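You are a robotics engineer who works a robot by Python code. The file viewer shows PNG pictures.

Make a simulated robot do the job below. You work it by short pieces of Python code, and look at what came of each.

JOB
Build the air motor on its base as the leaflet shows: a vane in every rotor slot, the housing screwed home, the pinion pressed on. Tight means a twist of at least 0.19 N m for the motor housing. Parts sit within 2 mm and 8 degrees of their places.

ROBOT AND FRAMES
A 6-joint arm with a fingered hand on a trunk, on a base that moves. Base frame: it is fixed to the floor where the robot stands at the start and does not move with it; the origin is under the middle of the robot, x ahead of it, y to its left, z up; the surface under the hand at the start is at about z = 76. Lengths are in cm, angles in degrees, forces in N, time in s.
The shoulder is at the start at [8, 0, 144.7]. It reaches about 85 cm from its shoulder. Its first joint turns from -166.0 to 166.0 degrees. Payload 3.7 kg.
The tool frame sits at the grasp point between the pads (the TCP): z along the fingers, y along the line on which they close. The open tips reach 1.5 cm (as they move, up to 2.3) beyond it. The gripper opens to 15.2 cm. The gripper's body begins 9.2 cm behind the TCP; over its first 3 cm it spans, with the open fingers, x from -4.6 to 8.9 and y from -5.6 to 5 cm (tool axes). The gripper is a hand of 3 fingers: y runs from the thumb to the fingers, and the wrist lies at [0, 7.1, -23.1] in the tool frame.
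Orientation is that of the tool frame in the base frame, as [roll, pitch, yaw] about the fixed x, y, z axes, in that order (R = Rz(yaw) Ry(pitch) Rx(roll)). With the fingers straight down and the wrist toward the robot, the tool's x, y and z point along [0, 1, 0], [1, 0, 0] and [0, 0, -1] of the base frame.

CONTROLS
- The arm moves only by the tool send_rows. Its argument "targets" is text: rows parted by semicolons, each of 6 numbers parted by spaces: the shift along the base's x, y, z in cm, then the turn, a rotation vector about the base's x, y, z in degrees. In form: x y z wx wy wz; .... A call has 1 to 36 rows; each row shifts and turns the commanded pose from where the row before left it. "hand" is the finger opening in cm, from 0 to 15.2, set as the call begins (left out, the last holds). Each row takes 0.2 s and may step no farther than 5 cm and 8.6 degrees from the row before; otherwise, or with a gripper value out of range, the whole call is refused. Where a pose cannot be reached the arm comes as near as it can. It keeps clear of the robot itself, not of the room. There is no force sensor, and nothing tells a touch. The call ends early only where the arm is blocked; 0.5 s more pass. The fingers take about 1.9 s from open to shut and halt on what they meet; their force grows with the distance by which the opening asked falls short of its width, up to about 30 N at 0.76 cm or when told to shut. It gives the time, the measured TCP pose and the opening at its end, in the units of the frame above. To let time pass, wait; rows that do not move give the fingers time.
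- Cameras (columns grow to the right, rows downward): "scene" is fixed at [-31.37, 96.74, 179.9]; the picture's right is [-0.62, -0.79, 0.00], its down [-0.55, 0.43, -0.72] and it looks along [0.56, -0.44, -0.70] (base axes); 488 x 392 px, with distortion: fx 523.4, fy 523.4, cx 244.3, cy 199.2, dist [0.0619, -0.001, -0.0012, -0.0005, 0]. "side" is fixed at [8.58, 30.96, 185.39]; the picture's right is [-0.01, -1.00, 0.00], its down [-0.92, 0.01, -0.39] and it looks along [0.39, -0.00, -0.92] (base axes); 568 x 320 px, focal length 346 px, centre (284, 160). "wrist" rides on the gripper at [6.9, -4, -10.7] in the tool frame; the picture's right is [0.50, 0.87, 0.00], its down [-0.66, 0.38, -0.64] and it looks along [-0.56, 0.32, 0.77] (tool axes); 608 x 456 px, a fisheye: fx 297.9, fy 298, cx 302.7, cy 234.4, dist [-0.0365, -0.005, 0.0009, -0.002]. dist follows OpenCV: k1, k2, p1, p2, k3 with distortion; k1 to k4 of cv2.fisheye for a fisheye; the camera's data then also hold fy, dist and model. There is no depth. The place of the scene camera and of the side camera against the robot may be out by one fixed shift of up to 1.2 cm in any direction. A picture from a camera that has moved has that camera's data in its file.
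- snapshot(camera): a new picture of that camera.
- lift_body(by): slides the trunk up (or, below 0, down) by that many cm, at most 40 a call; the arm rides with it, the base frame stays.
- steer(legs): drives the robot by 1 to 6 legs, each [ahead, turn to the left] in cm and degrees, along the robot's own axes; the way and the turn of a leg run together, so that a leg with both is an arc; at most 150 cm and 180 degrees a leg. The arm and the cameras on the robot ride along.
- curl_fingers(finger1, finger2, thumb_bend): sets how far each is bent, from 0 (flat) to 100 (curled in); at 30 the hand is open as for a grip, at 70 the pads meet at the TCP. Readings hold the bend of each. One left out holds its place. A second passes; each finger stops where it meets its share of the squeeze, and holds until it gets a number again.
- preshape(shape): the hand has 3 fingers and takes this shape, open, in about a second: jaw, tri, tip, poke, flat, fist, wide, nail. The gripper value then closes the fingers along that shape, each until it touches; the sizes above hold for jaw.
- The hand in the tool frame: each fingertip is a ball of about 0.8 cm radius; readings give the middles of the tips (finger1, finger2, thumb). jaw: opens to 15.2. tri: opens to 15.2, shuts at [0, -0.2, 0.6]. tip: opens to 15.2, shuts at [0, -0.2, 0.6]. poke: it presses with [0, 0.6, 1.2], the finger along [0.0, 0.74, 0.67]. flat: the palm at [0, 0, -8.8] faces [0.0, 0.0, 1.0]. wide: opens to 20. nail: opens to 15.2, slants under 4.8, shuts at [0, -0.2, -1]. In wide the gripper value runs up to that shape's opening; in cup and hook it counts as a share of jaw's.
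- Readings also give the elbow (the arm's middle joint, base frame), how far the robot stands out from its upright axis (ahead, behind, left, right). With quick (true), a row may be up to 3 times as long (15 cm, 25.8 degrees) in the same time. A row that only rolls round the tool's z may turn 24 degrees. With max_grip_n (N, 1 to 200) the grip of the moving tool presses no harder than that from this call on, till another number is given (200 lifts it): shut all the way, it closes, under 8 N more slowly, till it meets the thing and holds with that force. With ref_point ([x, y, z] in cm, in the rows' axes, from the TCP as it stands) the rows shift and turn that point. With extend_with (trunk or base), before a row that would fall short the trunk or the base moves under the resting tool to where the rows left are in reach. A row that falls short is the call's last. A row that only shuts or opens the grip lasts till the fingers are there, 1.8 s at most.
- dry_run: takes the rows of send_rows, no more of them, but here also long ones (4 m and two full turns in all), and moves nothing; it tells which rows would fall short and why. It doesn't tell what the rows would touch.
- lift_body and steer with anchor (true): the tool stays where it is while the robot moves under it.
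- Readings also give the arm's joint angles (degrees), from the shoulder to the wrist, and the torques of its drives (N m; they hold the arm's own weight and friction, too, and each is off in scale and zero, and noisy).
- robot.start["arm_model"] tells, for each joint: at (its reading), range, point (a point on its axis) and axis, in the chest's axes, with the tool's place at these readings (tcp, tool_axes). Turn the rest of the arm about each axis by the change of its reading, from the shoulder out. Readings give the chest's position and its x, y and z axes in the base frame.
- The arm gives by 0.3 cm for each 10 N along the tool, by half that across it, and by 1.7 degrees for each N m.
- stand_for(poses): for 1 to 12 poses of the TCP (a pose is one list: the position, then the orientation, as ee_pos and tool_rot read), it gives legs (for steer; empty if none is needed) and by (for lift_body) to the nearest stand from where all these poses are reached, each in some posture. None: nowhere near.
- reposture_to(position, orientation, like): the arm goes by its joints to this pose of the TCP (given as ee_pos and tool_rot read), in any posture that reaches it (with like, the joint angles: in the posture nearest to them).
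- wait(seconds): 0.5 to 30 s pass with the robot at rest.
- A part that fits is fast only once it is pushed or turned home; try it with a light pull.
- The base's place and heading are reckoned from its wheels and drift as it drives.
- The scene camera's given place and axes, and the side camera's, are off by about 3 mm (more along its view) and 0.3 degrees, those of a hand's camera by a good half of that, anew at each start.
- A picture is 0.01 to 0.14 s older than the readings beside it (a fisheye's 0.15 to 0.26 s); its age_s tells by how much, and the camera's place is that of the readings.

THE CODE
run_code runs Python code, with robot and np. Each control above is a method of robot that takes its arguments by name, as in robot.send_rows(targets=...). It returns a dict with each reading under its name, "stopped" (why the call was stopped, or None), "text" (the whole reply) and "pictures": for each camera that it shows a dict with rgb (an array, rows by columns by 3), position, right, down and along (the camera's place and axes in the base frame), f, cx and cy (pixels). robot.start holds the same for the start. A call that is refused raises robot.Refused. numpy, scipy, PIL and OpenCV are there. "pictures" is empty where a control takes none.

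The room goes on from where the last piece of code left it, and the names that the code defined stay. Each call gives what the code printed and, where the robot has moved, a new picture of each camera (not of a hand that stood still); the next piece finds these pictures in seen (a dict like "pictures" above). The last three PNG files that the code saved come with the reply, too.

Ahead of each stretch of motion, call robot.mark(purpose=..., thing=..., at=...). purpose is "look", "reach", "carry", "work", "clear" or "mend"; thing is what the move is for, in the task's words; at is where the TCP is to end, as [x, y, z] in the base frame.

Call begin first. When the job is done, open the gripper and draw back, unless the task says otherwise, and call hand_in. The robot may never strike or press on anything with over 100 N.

Request:
begin()

```text
The code runs in /workdir/runs/start0.
clock: 0.0
ee_pos: [52.24, -11.91, 92.26]
tool_rot: [-179.9, 0.0, 90.0]
gripper_width: 15.19
shape: jaw
bend: [30.0, 30.0, 30.0]
fingertips: [[7.35, 4.18, 0.69], [-7.31, 4.12, 0.58], [0.02, -8.33, 0.69]]
joint angles: [13.1, 49.1, 0.0, 27.1, -9.3, -115.2, -14.1]
joint torques: [0.02, 22.27, -0.22, 4.26, -0.14, -0.67, -0.11]
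elbow: [35.52, -6.48, 125.18]
trunk travel left (down, up): [-80.7, 3.3]
robot x, y, heading: [0.34, -0.39, -0.1]
stands out: [65.0, 26.8, 30.4, 30.4]
chest position: [0.02, 0.07, 144.69]
chest axes: [[1.0, 0.0, 0.0], [0.0, 1.0, 0.0], [0.0, 0.0, 1.0]]
at 0 s; pictures: scene, wrist, side
```

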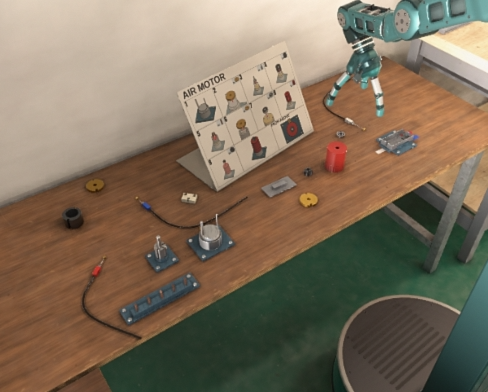

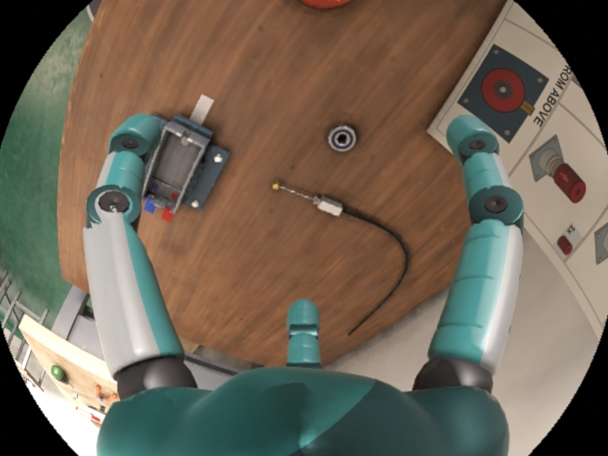

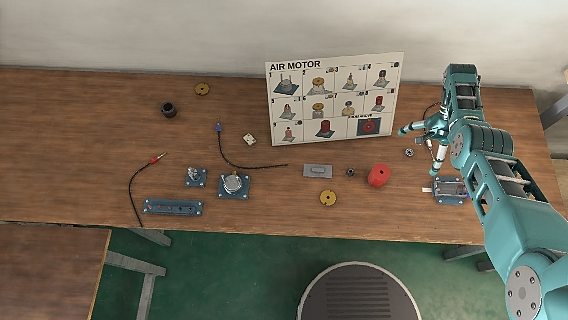

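```python
import cv2, numpy as np, json
from PIL import Image
print(robot.start.keys())
for k,v in robot.start.items():
    if k!='pictures': print(k, v)
P=robot.start['pictures']
for k,v in P.items():
    print(k,{a:b for a,b in v.items() if a!='rgb'})
def crop(img,box,s,name):
    im=Image.fromarray(img).crop(box)
    im=im.resize((int(im.width*s),int(im.height*s)),Image.LANCZOS); im.save(name)
crop(P['scene']['rgb'],(165,30,325,200),6,'a.png')
crop(P['side']['rgb'],(255,45,415,155),7,'b.png')
crop(P['wrist']['rgb'],(410,0,608,300),4,'c.png')
```

```text
dict_keys(['stopped', 'text', 'clock', 'ee_pos', 'tool_rot', 'gripper_width', 'shape', 'bend', 'fingertips', 'joint angles', 'joint torques', 'elbow', 'trunk travel left (down, up)', 'robot x, y, heading', 'stands out', 'chest position', 'chest axes', 'pictures', 'arm_model'])
stopped None
text clock: 0.0
ee_pos: [52.24, -11.91, 92.26]
tool_rot: [-179.9, 0.0, 90.0]
gripper_width: 15.19
shape: jaw
bend: [30.0, 30.0, 30.0]
fingertips: [[7.35, 4.18, 0.69], [-7.31, 4.12, 0.58], [0.02, -8.33, 0.69]]
joint angles: [13.1, 49.1, 0.0, 27.1, -9.3, -115.2, -14.1]
joint torques: [0.02, 22.27, -0.22, 4.26, -0.14, -0.67, -0.11]
elbow: [35.52, -6.48, 125.18]
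trunk travel left (down, up): [-80.7, 3.3]
robot x, y, heading: [0.34, -0.39, -0.1]
stands out: [65.0, 26.8, 30.4, 30.4]
chest position: [0.02, 0.07, 144.69]
chest axes: [[1.0, 0.0, 0.0], [0.0, 1.0, 0.0], [0.0, 0.0, 1.0]]
clock 0.0
ee_pos [52.24, -11.91, 92.26]
tool_rot [-179.9, 0.0, 90.0]
gripper_width 15.19
shape jaw
bend [30.0, 30.0, 30.0]
fingertips [[7.35, 4.18, 0.69], [-7.31, 4.12, 0.58], [0.02, -8.33, 0.69]]
joint angles [13.1, 49.1, 0.0, 27.1, -9.3, -115.2, -14.1]
joint torques [0.02, 22.27, -0.22, 4.26, -0.14, -0.67, -0.11]
elbow [35.52, -6.48, 125.18]
trunk travel left (down, up) [-80.7, 3.3]
robot x, y, heading [0.34, -0.39, -0.1]
stands out [65.0, 26.8, 30.4, 30.4]
chest position [0.02, 0.07, 144.69]
chest axes [[1.0, 0.0, 0.0], [0.0, 1.0, 0.0], [0.0, 0.0, 1.0]]
arm_model {'at': [13.12, 49.1, 0.0, 27.1, -9.28, -115.17, -14.09], 'range': [[-164.0, 164.0], [-66.0, 124.0], [0.0, 0.0], [2.0, 147.0], [-164.0, 164.0], [-115.0, 55.0], [-172.0, 172.0]], 'point': [[7.99, 0.01, 9.83], [7.99, 0.01, 0.01], [15.53, -1.75, -6.7], [35.35, -6.37, -19.69], [42.46, -8.03, -25.09], [59.29, -11.95, -29.34], [54.79, -11.95, -34.7]], 'axis': [[0.0, 0.0, -1.0], [-0.2269, -0.9739, 0.0], [0.0, 0.0, 0.0], [-0.2269, -0.9739, 0.0], [0.9458, -0.2204, -0.2385], [-0.1865, -0.9699, 0.1566], [-0.6428, 0.0, -0.766]], 'slides': [False, False, False, False, False, False, False], 'tcp': [52.22, -11.95, -52.39], 'tool_axes': [[0.0, 1.0, -0.0001], [1.0, 0.0, 0.0], [0.0, -0.0001, -1.0]]}
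scene {'position': array([-31.37,  96.74, 179.9 ]), 'right': array([-0.6189, -0.7854,  0.    ]), 'down': array([-0.5484,  0.4321, -0.7159]), 'along': array([ 0.5623, -0.4431, -0.6982]), 'f': 523.4, 'cx': 244.3, 'cy': 199.2, 'fy': 523.4, 'dist': array([ 0.0619, -0.001 , -0.0012, -0.0005,  0.    ]), 'model': 'radial', 'age_s': 0.124}
wrist {'position': array([ 48.24,  -5.1 , 102.98]), 'right': array([ 8.66e-01,  5.00e-01, -1.00e-04]), 'down': array([ 0.3829, -0.6631,  0.6432]), 'along': array([ 0.3216, -0.5571, -0.7656]), 'f': 297.9, 'cx': 302.7, 'cy': 234.4, 'fy': 298.0, 'dist': array([-0.0365, -0.005 ,  0.0009, -0.002 ]), 'model': 'fisheye', 'age_s': 0.253}
side {'position': array([  8.58,  30.96, 185.39]), 'right': array([-0.0118, -0.9999,  0.    ]), 'down': array([-0.9217,  0.0108, -0.3878]), 'along': array([ 0.3878, -0.0046, -0.9217]), 'f': 345.8, 'cx': 284.0, 'cy': 160.0, 'age_s': 0.117}
at 0 s; pictures: a.png, b.png, c.png
```

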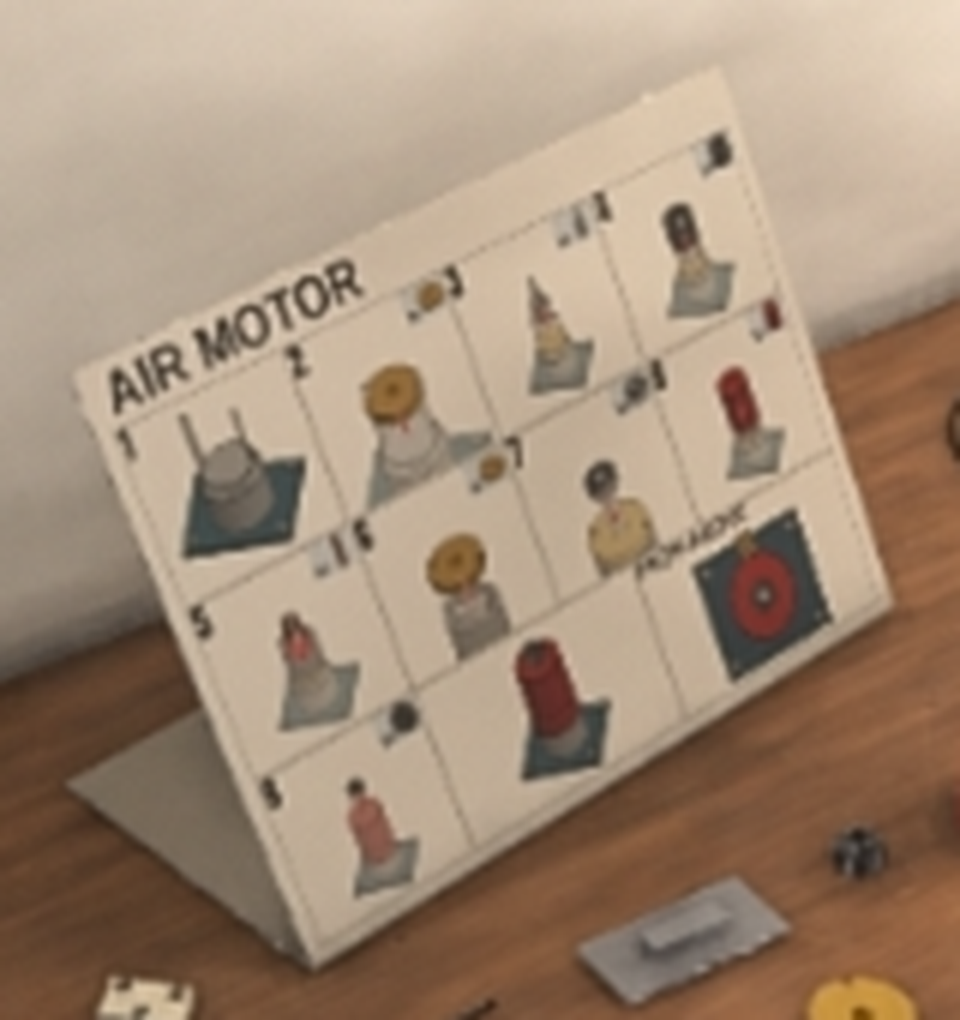

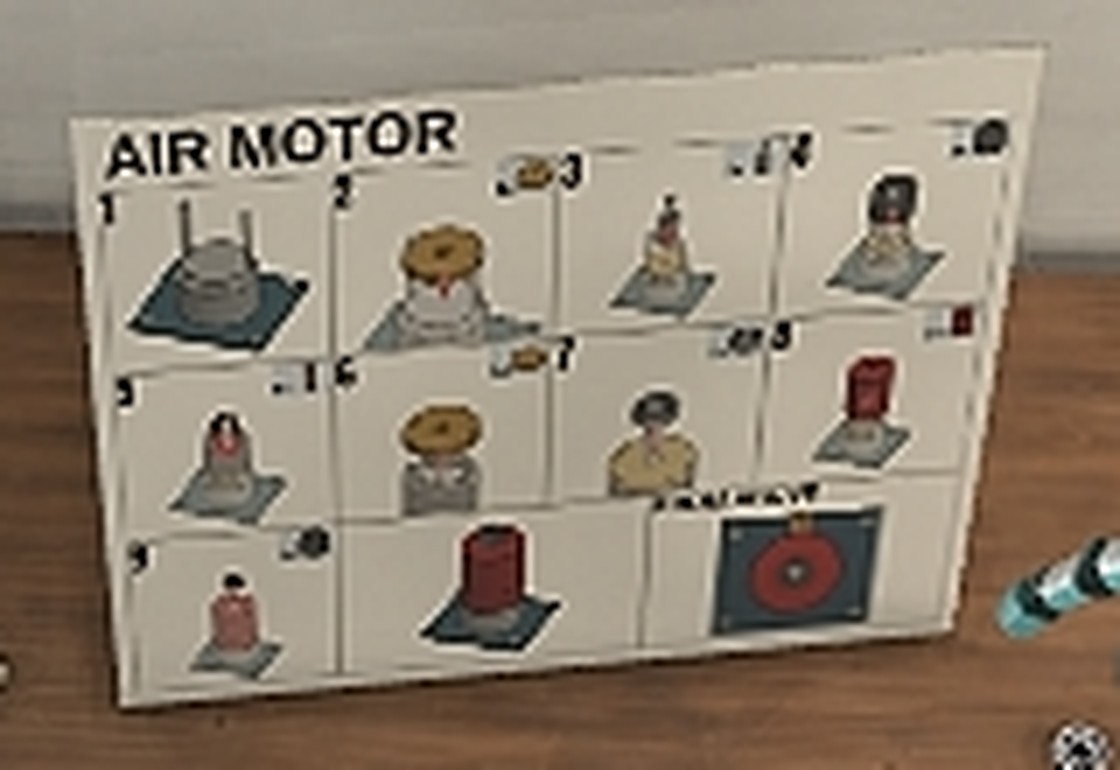

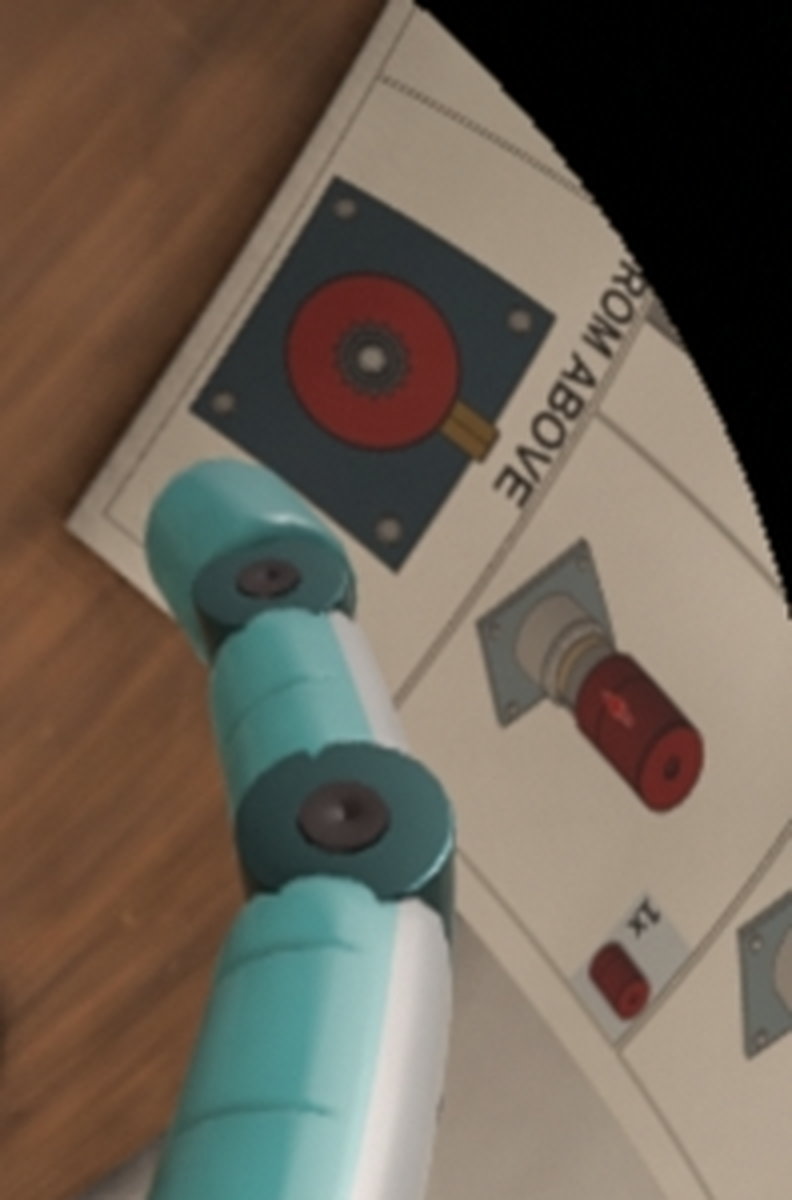

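```python
crop(P['scene']['rgb'],(100,180,260,340),7,'a.png')
crop(P['side']['rgb'],(130,120,290,230),7,'b.png')
crop(P['side']['rgb'],(290,125,490,225),6,'c.png')
```

```text
at 0 s; pictures: a.png, b.png, c.png
```

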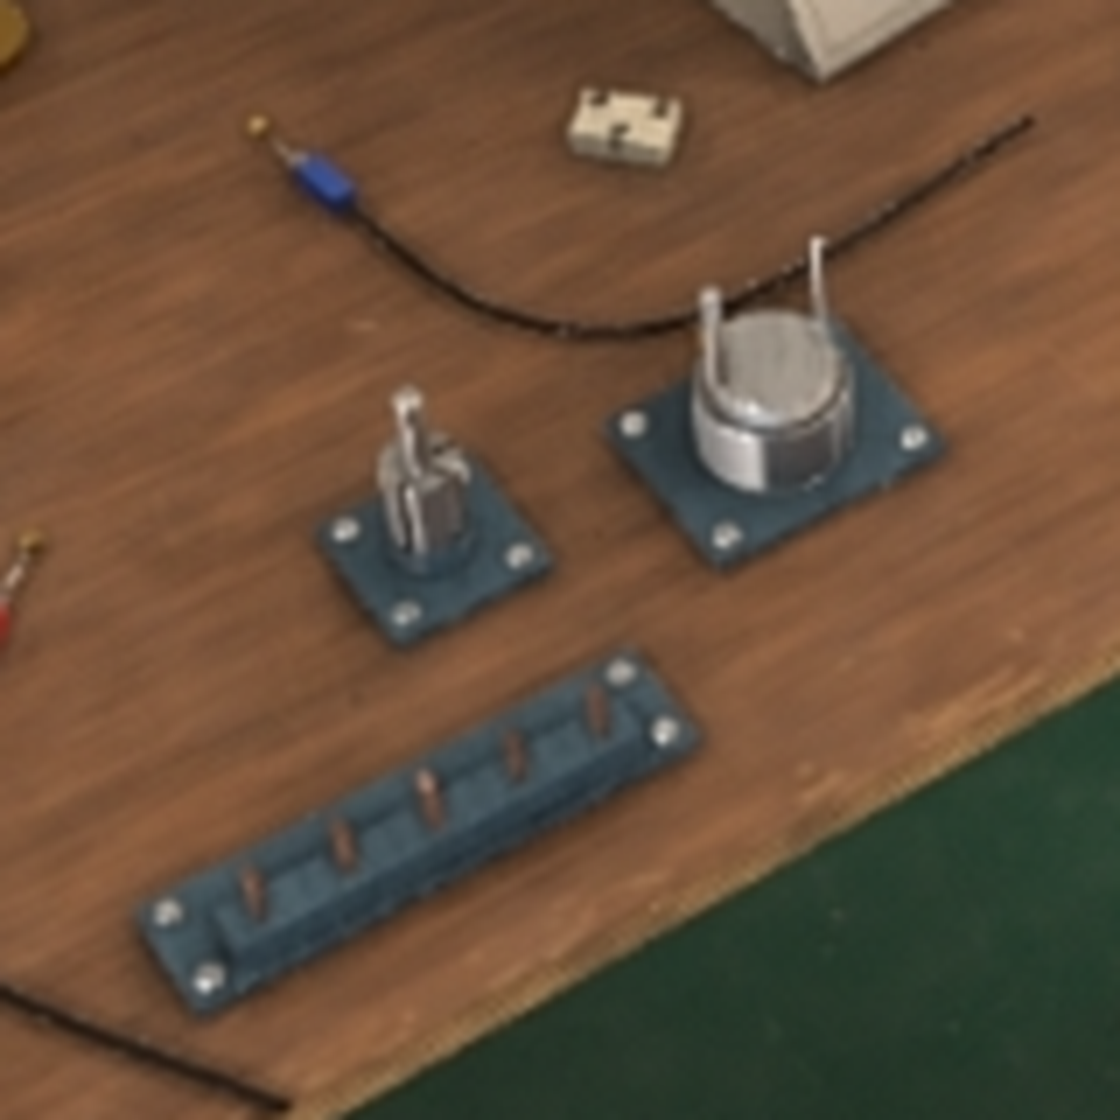

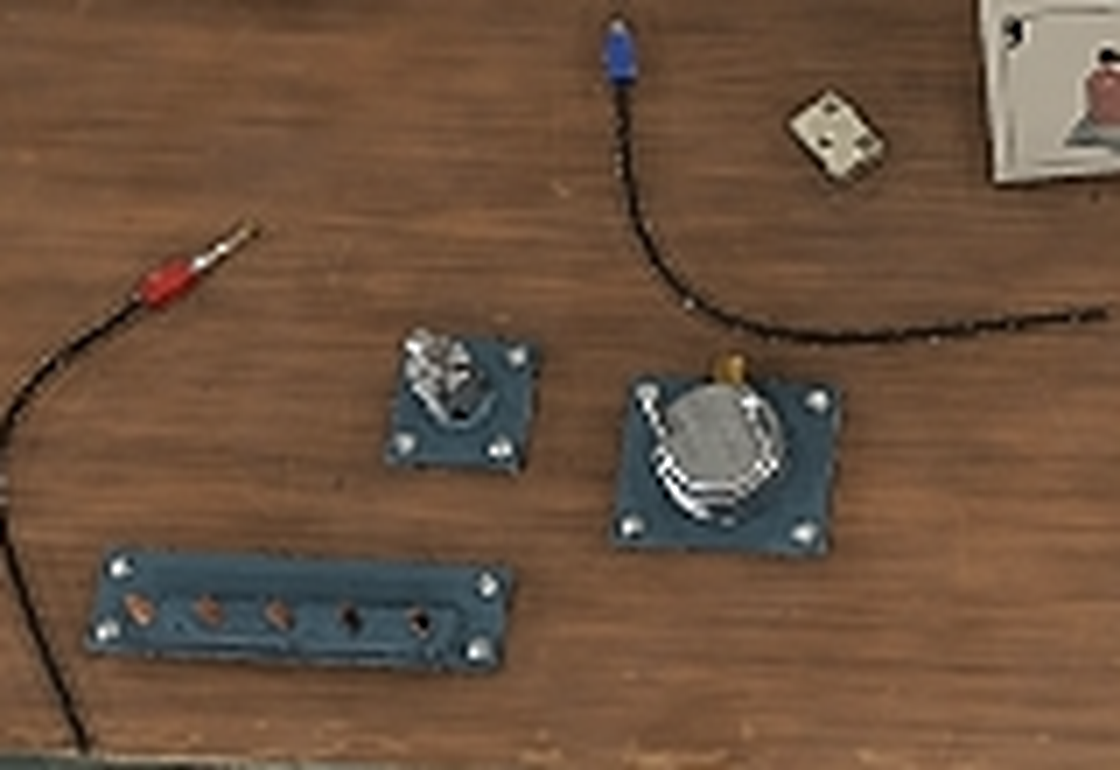

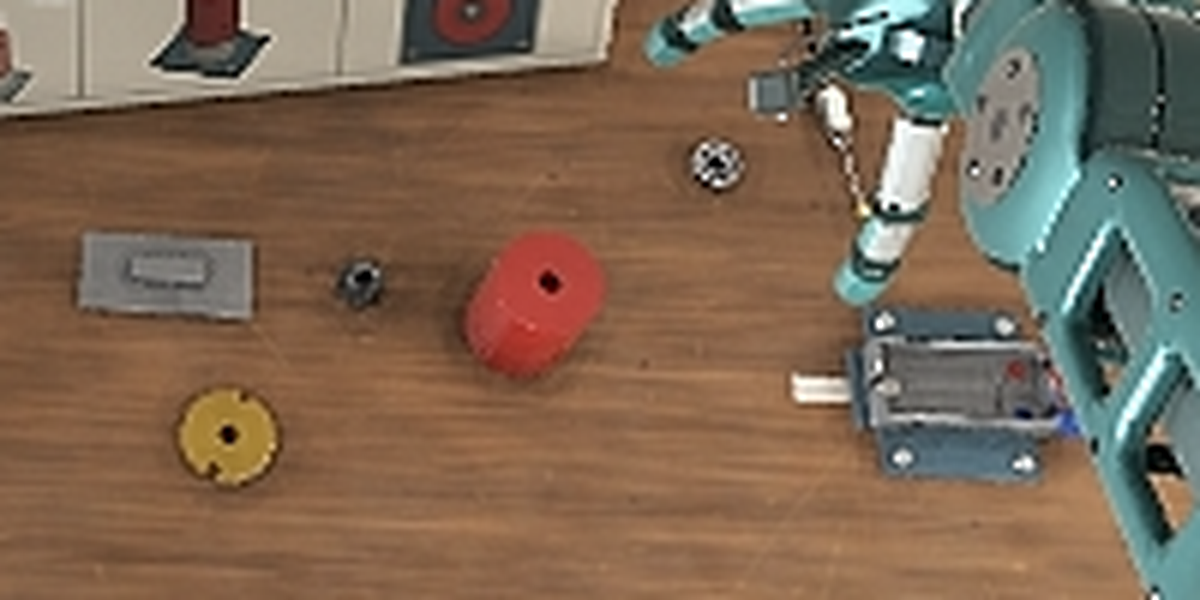

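```python
crop(P['scene']['rgb'],(250,110,430,220),6,'a.png')
crop(P['scene']['rgb'],(50,165,150,245),9,'b.png')
crop(P['wrist']['rgb'],(110,70,380,240),4.5,'c.png')
```

```text
at 0 s; pictures: a.png, b.png, c.png
```

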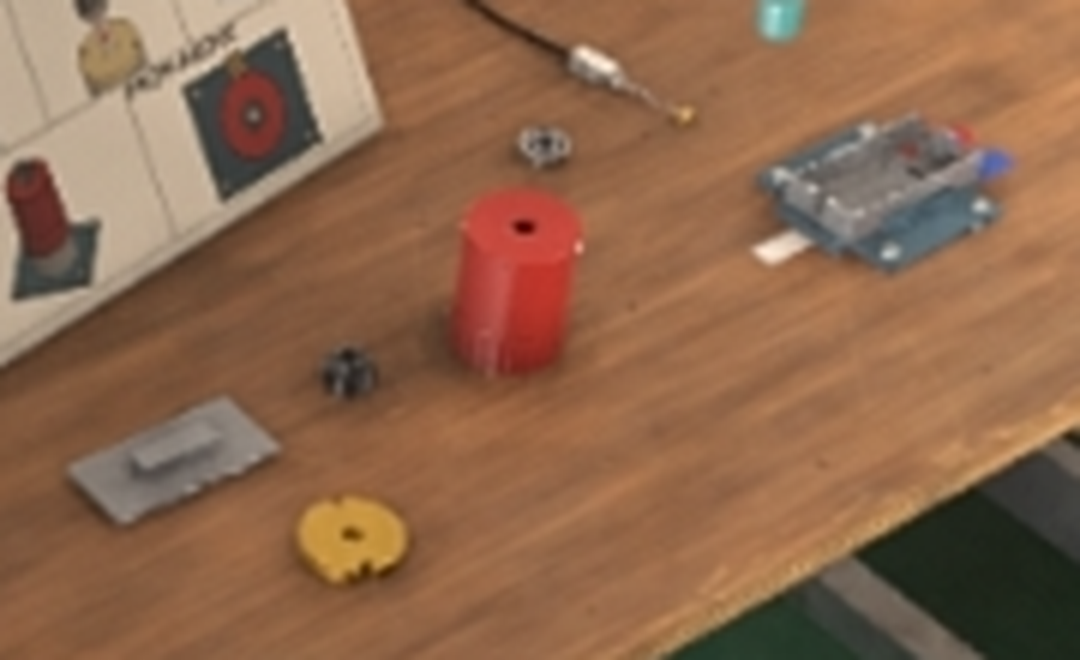

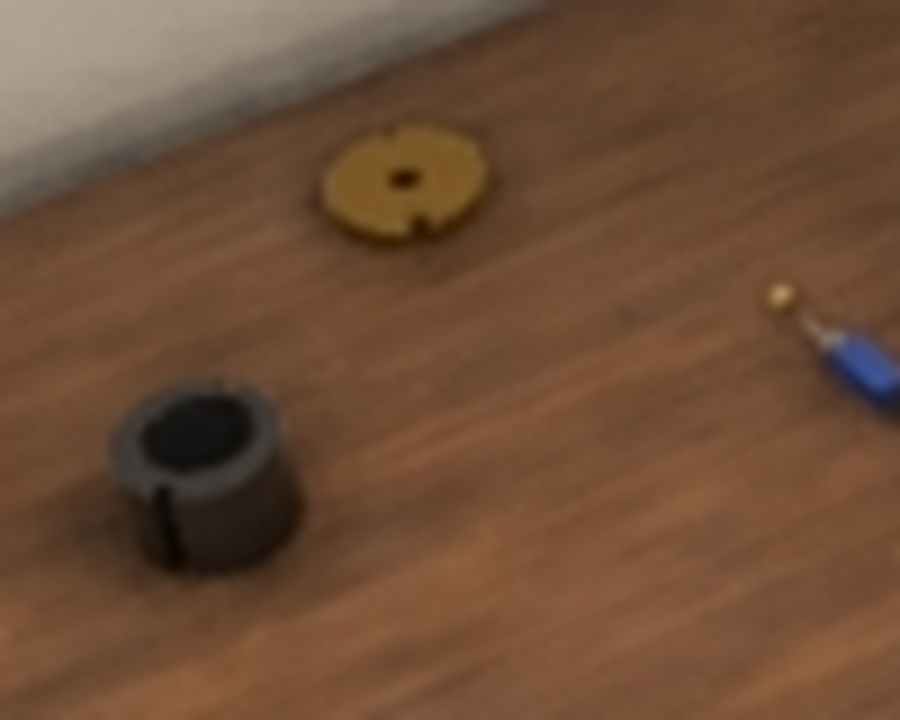

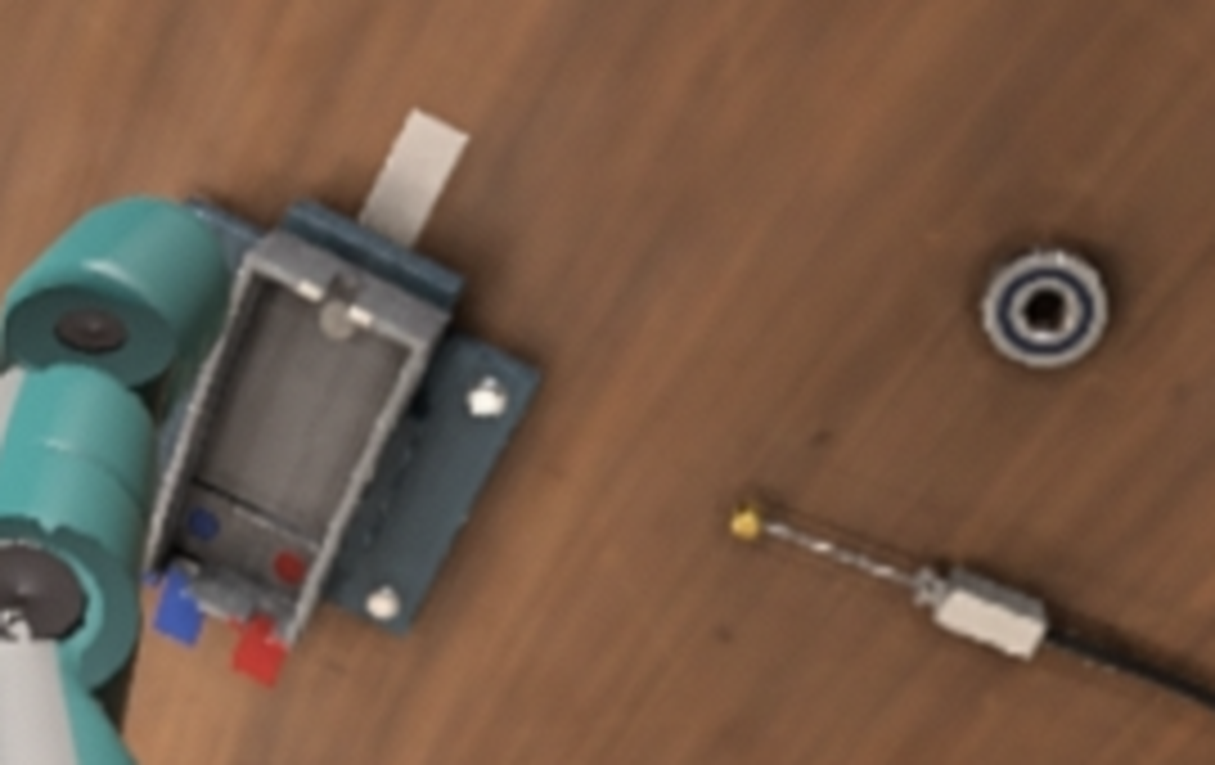

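```python
from scipy.spatial.transform import Rotation as Rot
def ray(c,u,v):
    u=np.atleast_1d(np.array(u,float)); v=np.atleast_1d(np.array(v,float))
    fx=c['f']; fy=c.get('fy',fx)
    K=np.array([[fx,0,c['cx']],[0,fy,c['cy']],[0,0,1.]])
    pts=np.stack([u,v],-1)
    if c.get('model')=='fisheye':
        x=(u-c['cx'])/fx; y=(v-c['cy'])/fy; td=np.hypot(x,y); k=c['dist']; t=td.copy()
        for _ in range(20):
            f=t*(1+k[0]*t**2+k[1]*t**4+k[2]*t**6+k[3]*t**8)-td
            t=t-f/(1+3*k[0]*t**2+5*k[1]*t**4+7*k[2]*t**6+9*k[3]*t**8)
        s=np.sin(t)/np.maximum(td,1e-9)
        d=np.stack([x*s,y*s,np.cos(t)],-1)
    else:
        if 'dist' in c: n=cv2.undistortPoints(pts.reshape(-1,1,2),K,np.array(c['dist'],float)).reshape(-1,2)
        else: n=np.stack([(u-c['cx'])/fx,(v-c['cy'])/fy],-1)
        d=np.c_[n,np.ones(len(n))]
    R=np.array([c['right'],c['down'],c['along']])
    d=d@R
    return np.squeeze(d/np.linalg.norm(d,axis=-1,keepdims=True))
def proj(c,p):
    p=np.array(p,float); sh=p.shape; p=p.reshape(-1,3)
    R=np.array([c['right'],c['down'],c['along']])
    q=(p-c['position'])@R.T
    fx=c['f']; fy=c.get('fy',fx)
    if c.get('model')=='fisheye':
        r=np.hypot(q[:,0],q[:,1]); t=np.arctan2(r,q[:,2]); k=c['dist']
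        td=t*(1+k[0]*t**2+k[1]*t**4+k[2]*t**6+k[3]*t**8)
        x=q[:,0]/np.maximum(r,1e-9)*td; y=q[:,1]/np.maximum(r,1e-9)*td
    else:
        x=q[:,0]/q[:,2]; y=q[:,1]/q[:,2]
        if 'dist' in c:
            k1,k2,p1,p2,k3=c['dist']; r2=x*x+y*y; m=1+k1*r2+k2*r2**2+k3*r2**3
            x,y=x*m+2*p1*x*y+p2*(r2+2*x*x), y*m+p1*(r2+2*y*y)+2*p2*x*y
    return np.stack([x*fx+c['cx'],y*fy+c['cy']],-1).reshape(sh[:-1]+(2,))
def onz(c,u,v,z):
    d=ray(c,u,v); o=np.array(c['position'])
    return o+d*((z-o[2])/d[...,2])[...,None]
def tri(obs):
    A=np.zeros((3,3)); b=np.zeros(3)
    for c,u,v in obs:
        d=ray(c,u,v); M=np.eye(3)-np.outer(d,d); A+=M; b+=M@c['position']
    p=np.linalg.solve(A,b)
    return p,[np.round(proj(c,p)-[u,v],2) for c,u,v in obs]
np.set_printoptions(precision=2,suppress=True,linewidth=160)
sc,sd,w0=P['scene'],P['side'],P['wrist']
def cc(box,s,x,y): return (box[0]+(x+.5)/s-.5, box[1]+(y+.5)/s-.5)
A1=lambda x,y:(sc,*cc((100,180),7,x,y)); B1=lambda x,y:(sd,*cc((130,120),7,x,y)); C1=lambda x,y:(sd,*cc((290,125),6,x,y))
A2=lambda x,y:(sc,*cc((250,110),6,x,y)); B2=lambda x,y:(sc,*cc((50,165),9,x,y)); C2=lambda x,y:(w0,*cc((110,70),4.5,x,y))
items={'basescrew_FL':[A1(633,423),B1(645,392)],'bs_NL':[A1(725,536),B1(631,526)],'bs_NR':[A1(914,438),B1(805,533)],
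'thickpin':[A1(709,296),B1(646,392)],'thinpin':[A1(818,242),B1(750,402)],'basetop':[A1(772,365),B1(716,440)],
'rotortip':[A1(407,400),B1(417,345)],'rs_NL':[A1(405,613),B1(404,443)],'rs_NR':[A1(519,555),B1(500,448)],
'rack1':[A1(166,912),B1(119,567)],'rack2':[A1(208,978),B1(106,632)],'rack3':[A1(620,671),B1(488,585)],'rack4':[A1(665,732),B1(479,651)],
'v1':[A1(250,875),B1(135,606)],'v3':[A1(425,780),B1(276,612)],'v5':[A1(597,695),B1(418,618)],
'plateA':[A2(351,534),C1(228,434)],'pinion':[A2(349,356),C1(364,277)],'housing':[A2(523,227),C1(549,282)],'bearing':[A2(543,146),C1(716,163),C2(1045,310)],
'bearing2':[A2(543,146),C1(716,163)],'ball':[A2(683,116),C1(864,212)],
'plateB':[B2(404,179),(sd,202,88.5)],'cyl':[B2(196,432),(sd,167.5,106.5)]}
for k,o in items.items(): print(k,*tri(o))
print(onz(*C2(1045,310),76.7), onz(*C2(746,522),76.3))
crop(sd['rgb'],(150,70,230,130),12,'a.png')
```

```text
basescrew_FL [49.2  51.48 75.85] [array([-0.05, -0.03]), array([0.04, 0.02])]
bs_NL [42.6  51.82 75.7 ] [array([0.2, 0.1]), array([-0.08, -0.16])]
bs_NR [42.1  43.57 75.75] [array([0.04, 0.02]), array([-0.01, -0.05])]
thickpin [45.92 49.77 84.49] [array([-0.34, -0.18]), array([0.17, 0.25])]
thinpin [45.45 45.18 84.64] [array([0.06, 0.03]), array([-0.02, -0.06])]
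basetop [45.52 47.42 79.47] [array([0.18, 0.09]), array([-0.07, -0.15])]
rotortip [48.75 60.47 83.75] [array([0.32, 0.18]), array([-0.14, -0.26])]
rs_NL [46.8  62.88 75.75] [array([0.04, 0.02]), array([-0.  , -0.04])]
rs_NR [46.48 58.26 75.81] [array([0.05, 0.02]), array([-0.01, -0.05])]
rack1 [40.85 75.65 75.78] [array([0.23, 0.11]), array([-0.08, -0.16])]
rack2 [37.74 75.82 75.77] [array([0.23, 0.11]), array([-0.08, -0.16])]
rack3 [39.77 58.3  75.81] [array([0.22, 0.11]), array([-0.08, -0.17])]
rack4 [36.68 58.49 75.68] [array([0.26, 0.13]), array([-0.1, -0.2])]
v1 [38.16 73.44 78.91] [array([0.51, 0.27]), array([-0.21, -0.36])]
v3 [37.81 67.03 78.95] [array([0.54, 0.28]), array([-0.22, -0.39])]
v5 [37.41 60.58 78.77] [array([0.14, 0.07]), array([-0.05, -0.11])]
plateA [41.37 16.25 75.82] [array([0.11, 0.05]), array([-0.05, -0.1 ])]
pinion [50.2   8.17 76.62] [array([0.14, 0.07]), array([-0.07, -0.13])]
housing [47.67 -0.52 82.1 ] [array([0.05, 0.03]), array([-0.02, -0.06])]
bearing [ 56.99 -12.61  75.96] [array([ 0.16, -0.25]), array([-0.86,  0.59]), array([0.26, 2.68])]
bearing2 [ 57.54 -13.23  75.23] [array([-0.  ,  0.02]), array([ 0.  , -0.02])]
ball [ 54.47 -21.18  75.29] [array([0.48, 0.15]), array([-0.3 , -0.39])]
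plateB [84.55 61.08 75.51] [array([0.26, 0.17]), array([-0.11, -0.23])]
cyl [74.96 72.03 78.45] [array([0.21, 0.13]), array([-0.09, -0.18])]
[ 56.58 -12.18  76.7 ] [ 53.67 -20.2   76.3 ]
at 0 s; pictures: a.png
```

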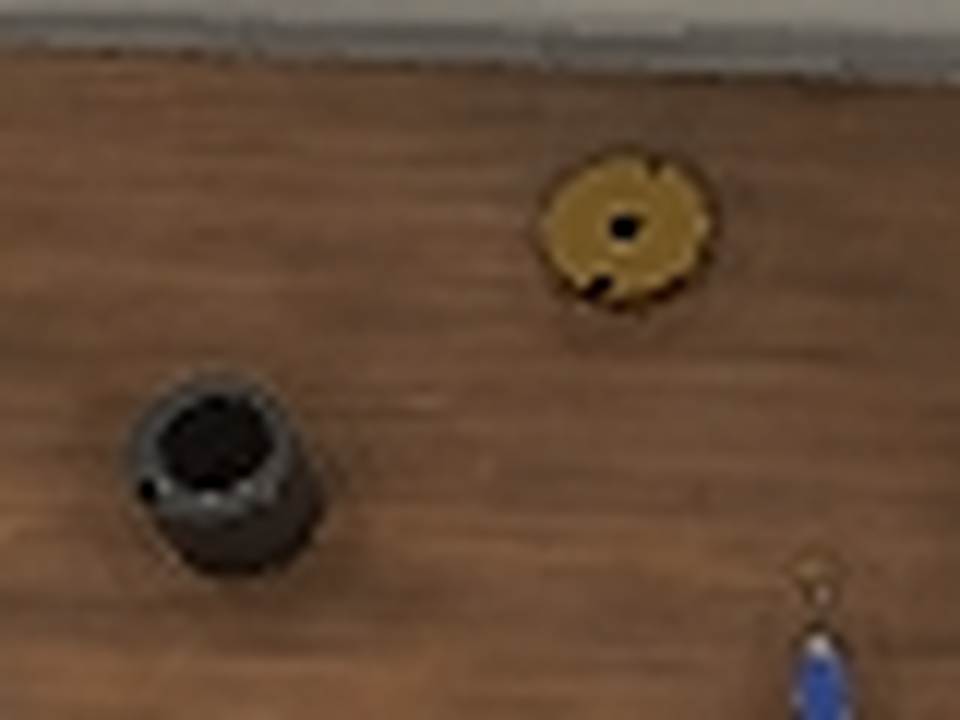

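```python
crop(sc['rgb'],(0,0,488,392),2.5,'a.png')
crop(sd['rgb'],(0,0,568,320),2.4,'b.png')
print('edge',onz(sd,[0,140,300,480],[221,227.5,235.5,245],75))
print('back',onz(sd,[0,150,230,520],[65,74,77,87],75))
print('leaflet',onz(sd,[272.5,391],[146,135],75), tri([(sc,177.5,91.5),(sd,265,62)]),tri([(sc,285,41),(sd,404,51.5)]))
print(robot.stand_for(poses=[[45,48,85,180,0,0],[84,62,77,180,0,-60],[57,-12,77,180,0,180],[38,74,79,180,0,0]]))
```

```text
edge [[ 34.77 122.22  75.  ]
 [ 32.13  76.77  75.  ]
 [ 28.98  25.64  75.  ]
 [ 25.36 -30.77  75.  ]]
back [[ 96.7  141.14  75.  ]
 [ 91.73  81.82  75.  ]
 [ 89.96  50.8   75.  ]
 [ 84.07 -59.64  75.  ]]
leaflet [[60.43 34.4  75.  ]
 [64.26 -7.92 75.  ]] (array([ 75.18,  35.76, 102.01]), [array([-0.34, -0.26]), array([0.19, 0.33])]) (array([ 79.3 ,  -6.42, 101.2 ]), [array([-0.22, -0.12]), array([0.12, 0.21])])
{'stopped': None, 'text': 'legs: None\nby: None', 'legs': None, 'by': None, 'pictures': {}}
at 0 s; pictures: scene, wrist, side, a.png, b.png
```

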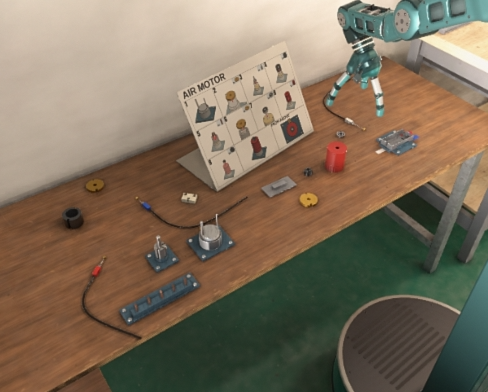

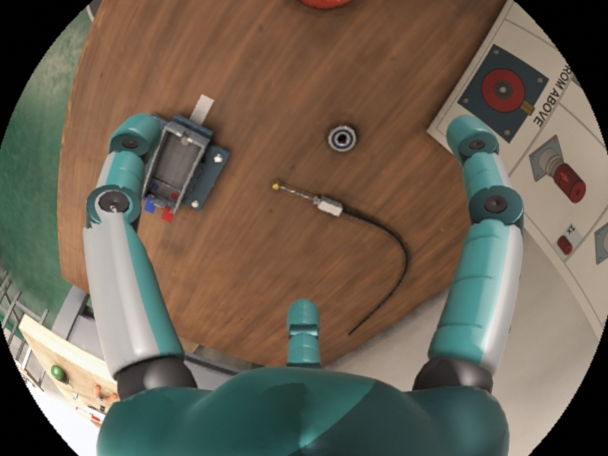

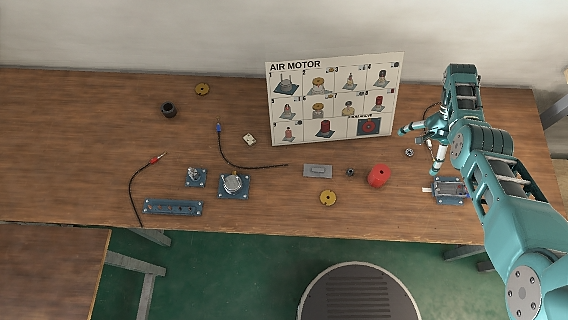

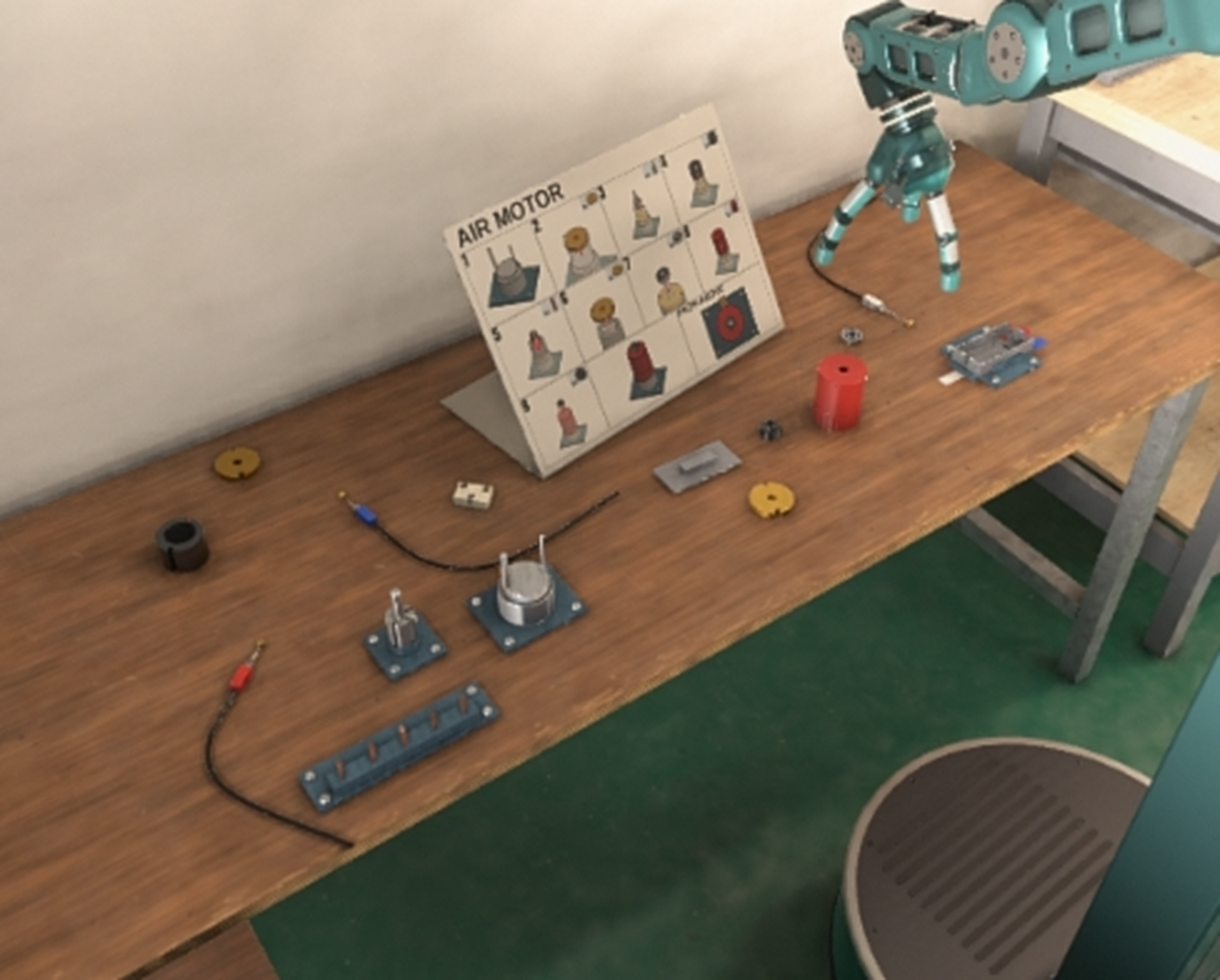

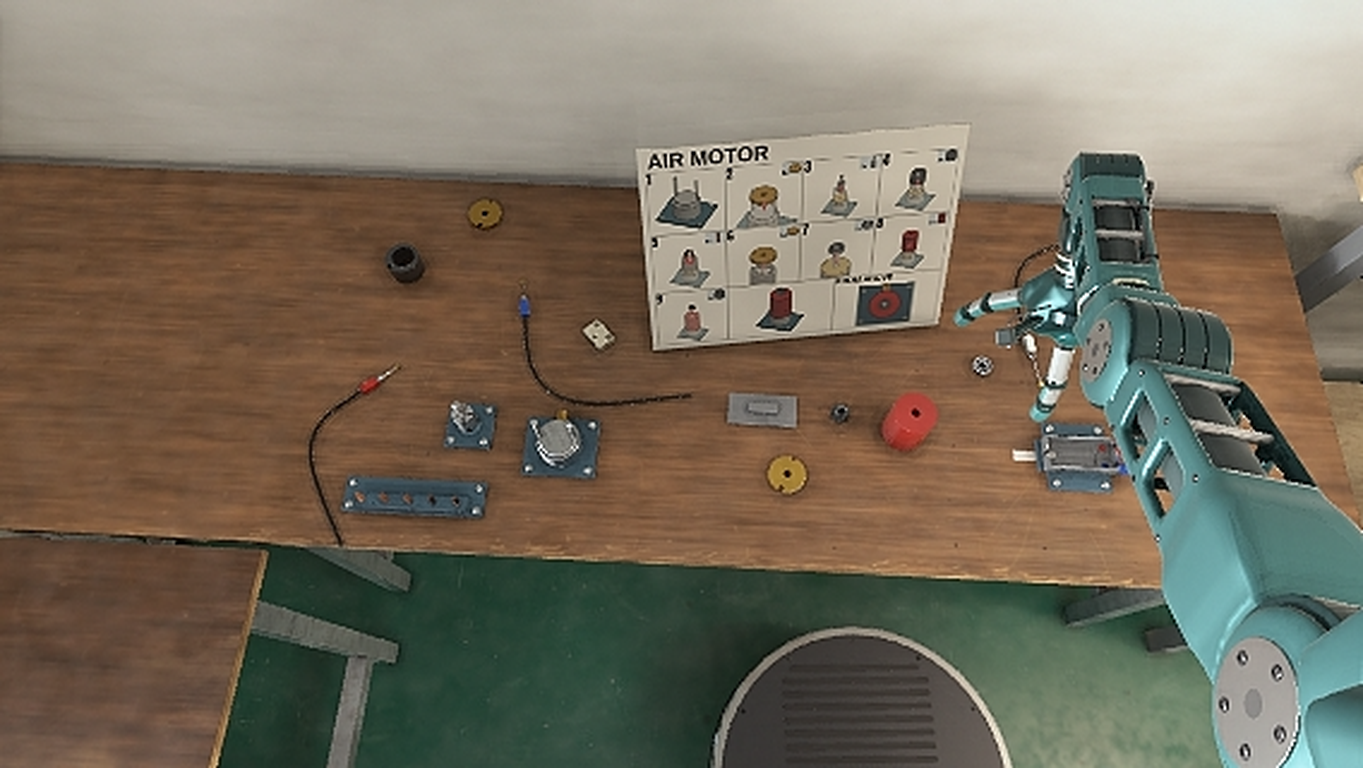

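```python
AM=robot.start['arm_model']
AX=np.array(AM['axis'],float); PT=np.array(AM['point'],float); Q0=np.array(AM['at'],float); RG=np.array(AM['range'],float)
TCP0=np.array(AM['tcp']); TR0=np.array(AM['tool_axes']).T
def fk(q,all=False):
    R=np.eye(3); t=np.zeros(3); pts=[]
    for i in range(7):
        pts.append(R@PT[i]+t)
        if i==2: continue
        a=AX[i]/np.linalg.norm(AX[i]); Ri=Rot.from_rotvec(a*np.radians(q[i]-Q0[i])).as_matrix()
        t=R@(PT[i]-Ri@PT[i])+t; R=R@Ri
    return (R@TCP0+t,R@TR0,np.array(pts)) if all else (R@TCP0+t,R@TR0)
_p,_R,_pts=fk(np.zeros(7),True); print(_p,_R,_pts)
WT=TR0.T@(PT[5]-TCP0); FT=TR0.T@AX[6]; print(WT,FT)
for z in (20,25,30,35): print(z,onz(sd,[357,298,421],[261,316,316],z))
print('col',onz(sc,[487,428],[259,391],60),onz(sc,[487,428],[259,391],30))
print('side table',onz(sd,[111,90],[230,319],75))
print('legs',onz(sd,[170,165,445,478],[243,272,257,266],0), onz(sc,430,272,0))
```

```text
[ 17.39   0.01 -82.5 ] [[-0.    0.77  0.64]
 [ 1.    0.    0.  ]
 [-0.    0.64 -0.77]] [[  7.99   0.01   9.83]
 [  7.99   0.01   0.01]
 [  7.99   0.01 -10.24]
 [ 11.49   0.   -34.12]
 [  7.99   0.   -42.5 ]
 [  7.99   0.   -60.3 ]
 [  7.99   0.   -67.3 ]]
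[ -0.     7.07 -23.05] [ 0.   -0.64  0.77]
20 [[ 27.13  -3.    20.  ]
 [  4.28  24.9   20.  ]
 [  3.65 -28.74  20.  ]]
25 [[ 26.57  -1.98  25.  ]
 [  4.41  25.08  25.  ]
 [  3.8  -26.94  25.  ]]
30 [[ 26.01  -0.95  30.  ]
 [  4.54  25.26  30.  ]
 [  3.95 -25.13  30.  ]]
35 [[ 25.45   0.08  35.  ]
 [  4.67  25.45  35.  ]
 [  4.1  -23.33  35.  ]]
col [[  2.01 -19.27  60.  ]
 [-12.61  26.74  60.  ]] [[ 10.37 -48.3   30.  ]
 [ -7.92   9.23  30.  ]]
side table [[31.44 85.9  75.  ]
 [ 5.63 87.29 75.  ]]
legs [[ 39.72  90.81   0.  ]
 [ 25.1   91.68   0.  ]
 [ 30.85 -53.08   0.  ]
 [ 26.15 -69.21   0.  ]] [ 29.27 -52.19   0.  ]
at 0 s; pictures: none, as the robot has not moved
```

```python
def Rz(a): return Rot.from_euler('z',a,degrees=True).as_matrix()
def Ry(a): return Rot.from_euler('y',a,degrees=True).as_matrix()
def Rx(a): return Rot.from_euler('x',a,degrees=True).as_matrix()
def Rdown(yaw): return Rot.from_euler('xyz',[180,0,yaw],degrees=True).as_matrix()
_,RT00=fk(np.zeros(7))
L1=np.hypot(3.5,34.12); L2=np.hypot(3.5,26.18); a1=np.degrees(np.arctan2(3.5,34.12)); a2=np.degrees(np.arctan2(3.5,26.18))
def ik(p,R,flip=False):
    # p,R in chest frame
    w=p+R@WT-np.array([7.99,0,0]); 
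    q1=-np.degrees(np.arctan2(w[1],w[0])); h=np.hypot(w[0],w[1]); d=np.hypot(h,w[2])
    c=(d*d-L1*L1-L2*L2)/(2*L1*L2)
    if abs(c)>1: return None
    e=np.degrees(np.arccos(c)); 
    b=np.degrees(np.arctan2(h,-w[2]))-np.degrees(np.arctan2(L2*np.sin(np.radians(e)),L1+L2*np.cos(np.radians(e))))
    q2=b-a1; q4=e+a1+a2
    Ra=Rz(-q1)@Ry(-(q2+q4))
    M=Ra.T@R@RT00.T   # = Rz(-q5) Ry(-q6) Rz(-q7)
    a,bb,cq=Rot.from_matrix(M).as_euler('ZYZ',degrees=True)
    q5,q6,q7=-a,-bb,-cq
    if flip: q5,q6,q7=q5+180,-q6,q7+180
    wr=lambda x:(x+180)%360-180
    return np.array([q1,q2,0,q4,wr(q5),q6,wr(q7)])
def margin(q):
    if q is None: return -99
    m=np.minimum(q-RG[:,0],RG[:,1]-q); m[2]=99; m[3]=min(m[3],q[3]-18); return m.min()
print(ik(TCP0,TR0))
for H in (144.7,135,125):
  for D in (22,28,34,40,46):
    s=''
    for yaw in range(-90,271,10):
        q=ik(np.array([8+D,0,85-H]),Rdown(yaw)); m=margin(q); s+= '#' if m>8 else '+' if m>0 else '.'
    print(H,D,s)
for yaw in range(-90,271,20): print(yaw,ik(np.array([8+30,0,85-140]),Rdown(yaw)))
```

```text
[  13.11   49.12    0.     27.05   -9.27 -115.14  -14.08]
144.7 22 .#########++.............++#########.
144.7 28 .##########+.............+##########.
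144.7 34 .+#########++...........++#########+.
144.7 40 .+###########+++++++++++###########+.
144.7 46 .+#########...............##########.
135 22 .+######+...................+######+.
135 28 .+######+...................+######+.
135 34 .+######++.................++######+.
135 40 .+#######++...............++#######+.
135 46 .+########++.............++########+.
125 22 .....................................
125 28 .+++++.........................+++++.
125 34 .+###++.......................++###+.
125 40 .+####++.....................++####+.
125 46 .+#####++...................++#####+.
-90 [  -0.01  -11.52    0.    113.87   -0.01  -62.35 -179.99]
-70 [  5.9  -10.59   0.   113.05  17.84 -66.46 152.28]
-50 [ 10.47  -8.03   0.   110.7   30.64 -76.62 129.34]
-30 [ 13.02  -4.42   0.   107.11  37.94 -89.15 111.08]
-10 [  13.6    -0.36    0.    102.73   40.94 -101.74   95.33]
10 [  12.57    3.63    0.     98.06   40.3  -113.38   80.12]
30 [  10.35    7.16    0.     93.64   36.   -123.53   63.91]
50 [   7.31    9.92    0.     89.99   27.7  -131.67   45.42]
70 [   3.78   11.67    0.     87.58   15.3  -137.09   23.9 ]
90 [   0.     12.28    0.     86.74   -0.   -139.02    0.  ]
110 [  -3.77   11.67    0.     87.58  -15.3  -137.09  -23.89]
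130 [  -7.31    9.92    0.     89.99  -27.7  -131.66  -45.41]
150 [ -10.34    7.17    0.     93.63  -36.   -123.53  -63.9 ]
170 [ -12.56    3.64    0.     98.05  -40.3  -113.38  -80.11]
190 [ -13.6    -0.35    0.    102.72  -40.94 -101.74  -95.31]
210 [ -13.02   -4.41    0.    107.1   -37.95  -89.15 -111.06]
230 [ -10.47   -8.03    0.    110.69  -30.64  -76.63 -129.32]
250 [  -5.91  -10.58    0.    113.05  -17.85  -66.47 -152.26]
270 [  -0.01  -11.52    0.    113.87   -0.01  -62.35 -179.99]
at 0 s; pictures: none, as the robot has not moved
```

```python
from scipy.spatial.transform import Slerp
class S: pass
st=S(); st.r=robot.start; st.p=np.array(robot.start['ee_pos'],float); st.R=Rdown(90.0)
def Rof(r): return Rot.from_euler('xyz',r['tool_rot'],degrees=True).as_matrix()
LOG={}
def chest(r=None):
    r=r or st.r
    return np.array(r['chest position'],float), np.array(r['chest axes'],float).T
def ikw(p,R,cp=None,cR=None):
    if cp is None: cp,cR=chest()
    return ik(cR.T@(np.array(p)-cp),cR.T@R)
def path(wps,v=3.5,w=7.0,blend=True,ease=True):
    # wps: list of (pos,R); returns list of poses, eased, corners rounded
    Ps=[st.p]+[np.array(a,float) for a,b in wps]; Rs=[st.R]+[b for a,b in wps]
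    seg=[max(np.linalg.norm(Ps[i+1]-Ps[i])/v,np.degrees(Rot.from_matrix(Rs[i+1]@Rs[i].T).magnitude())/w,1e-3) for i in range(len(wps))]
    T=np.r_[0,np.cumsum(seg)]; L=T[-1]
    if ease and L>1.5:
        n=int(np.ceil(L+1.2)); sp=np.ones(n); sp[0]=0.45; sp[-1]=0.35
    else:
        n=max(int(np.ceil(L)),1); sp=np.ones(n)
    s=np.cumsum(sp)/sp.sum()*L; s=np.minimum(s,L)
    sl=Slerp(T,Rot.from_matrix(np.array(Rs))); Ps=np.array(Ps)
    pp=np.stack([np.interp(s,T,Ps[:,k]) for k in range(3)],-1)
    return [(pp[i],sl(s[i]).as_matrix()) for i in range(n)]
def rows_of(poses):
    p,R=st.p,st.R; out=[]
    for a,b in poses:
        out.append(' '.join('%.4f'%x for x in np.r_[a-p,Rot.from_matrix(b@R.T).as_rotvec(degrees=True)])); p,R=a,b
    return '; '.join(out)
def check(poses,cp=None,cR=None,verbose=False):
    qs=[ikw(a,b,cp,cR) for a,b in poses]; ms=[margin(q) for q in qs]
    if verbose:
        for (a,b),q,m in zip(poses,qs,ms): print(a,q,round(m,1))
    return min(ms)
def show(r):
    print('t',r['clock'],'stopped',r['stopped'],'pos',r['ee_pos'],'rot',r['tool_rot'],'w',r['gripper_width'],'bend',r['bend'])
    print('  tips',r['fingertips'],'q',r['joint angles'],'tq',r['joint torques'],'chest',r['chest position'],r['robot x, y, heading'])
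def run(poses,quiet=False,**kw):
    r=None
    for i in range(0,len(poses),36):
        ch=poses[i:i+36]
        r=robot.send_rows(targets=rows_of(ch),**kw); st.r=r
        if r['stopped']:
            st.p=np.array(r['ee_pos'],float); st.R=Rof(r); print('STOPPED',r['text']); break
        st.p,st.R=np.array(ch[-1][0],float),ch[-1][1]
    if not quiet:
        show(r); print('  err',np.array(r['ee_pos'])-st.p, Rot.from_matrix(Rof(r)@st.R.T).as_rotvec(degrees=True))
    return r
def snap(name,cam='wrist'):
    r=robot.snapshot(camera=cam); c=r['pictures'][cam]; c=dict(c)
    rr=r if 'ee_pos' in r else st.r
    c['tcp']=np.array(rr['ee_pos'],float); c['R']=Rof(rr); c['tips']=np.array(rr['fingertips']); c['pc']=st.p.copy(); c['Rc']=st.R.copy()
    LOG[name]=c; return c
Rl=Ry(-25)@Rdown(150)
ps=path([([50,14,101],Rl)])
check(ps,verbose=True)
print(ikw([50,14,101],Rl,np.array([0,0,144.7]),Rz(68.7)))
print(robot.dry_run(targets=rows_of(ps))['text'])
```

```text
[ 52.14 -10.72  92.66] [  11.39   44.1     0.     38.61  -10.77 -120.3   -16.14] -5.3
[51.91 -8.08 93.55] [   7.37   37.69    0.     53.65  -13.91 -125.88  -19.98] -10.9
[51.68 -5.43 94.45] [   3.19   33.43    0.     63.84  -17.02 -128.74  -23.49] -13.7
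[51.45 -2.79 95.34] [  -1.11   30.22    0.     71.69  -20.1  -130.32  -26.78] -15.3
[51.22 -0.14 96.23] [  -5.53   27.72    0.     78.01  -23.17 -131.09  -29.89] -16.1
[50.99  2.5  97.12] [ -10.03   25.76    0.     83.15  -26.21 -131.26  -32.83] -16.3
[50.77  5.14 98.01] [ -14.58   24.26    0.     87.33  -29.23 -130.95  -35.63] -15.9
[50.54  7.79 98.9 ] [ -19.12   23.14    0.     90.7   -32.19 -130.23  -38.31] -15.2
[50.31 10.43 99.8 ] [ -23.6    22.37    0.     93.34  -35.1  -129.14  -40.91] -14.1
[ 50.08  13.07 100.69] [ -27.99   21.91    0.     95.33  -37.93 -127.71  -43.44] -12.7
[ 50.  14. 101.] [ -29.49   21.81    0.     95.89  -38.89 -127.13  -44.32] -12.1
[  51.34   24.63    0.     91.16  -38.16 -118.88  -53.01]
would fall short: row 1, 2, 3, 4, 5, 6, 7, 8, 9, 10, 11 (row 1: joint 5 at its end (1 is at the shoulder); short by 1.1 cm and 2.0 degrees; no clear posture reaches the last pose from here; it does with the base -10.0 cm ahead and 0.0 to the left; it does with the tool turned by [4.0, -14.0, 2.0] degrees about the base axes; with extend_with the robot looks for a place from which the rows are in reach)
fingertips at the last pose, as now bent (base frame): [[46.4, 21.2, 98.7], [57.9, 13.9, 104.0], [46.4, 6.7, 98.7]]
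at 0 s; pictures: scene, wrist, side
```

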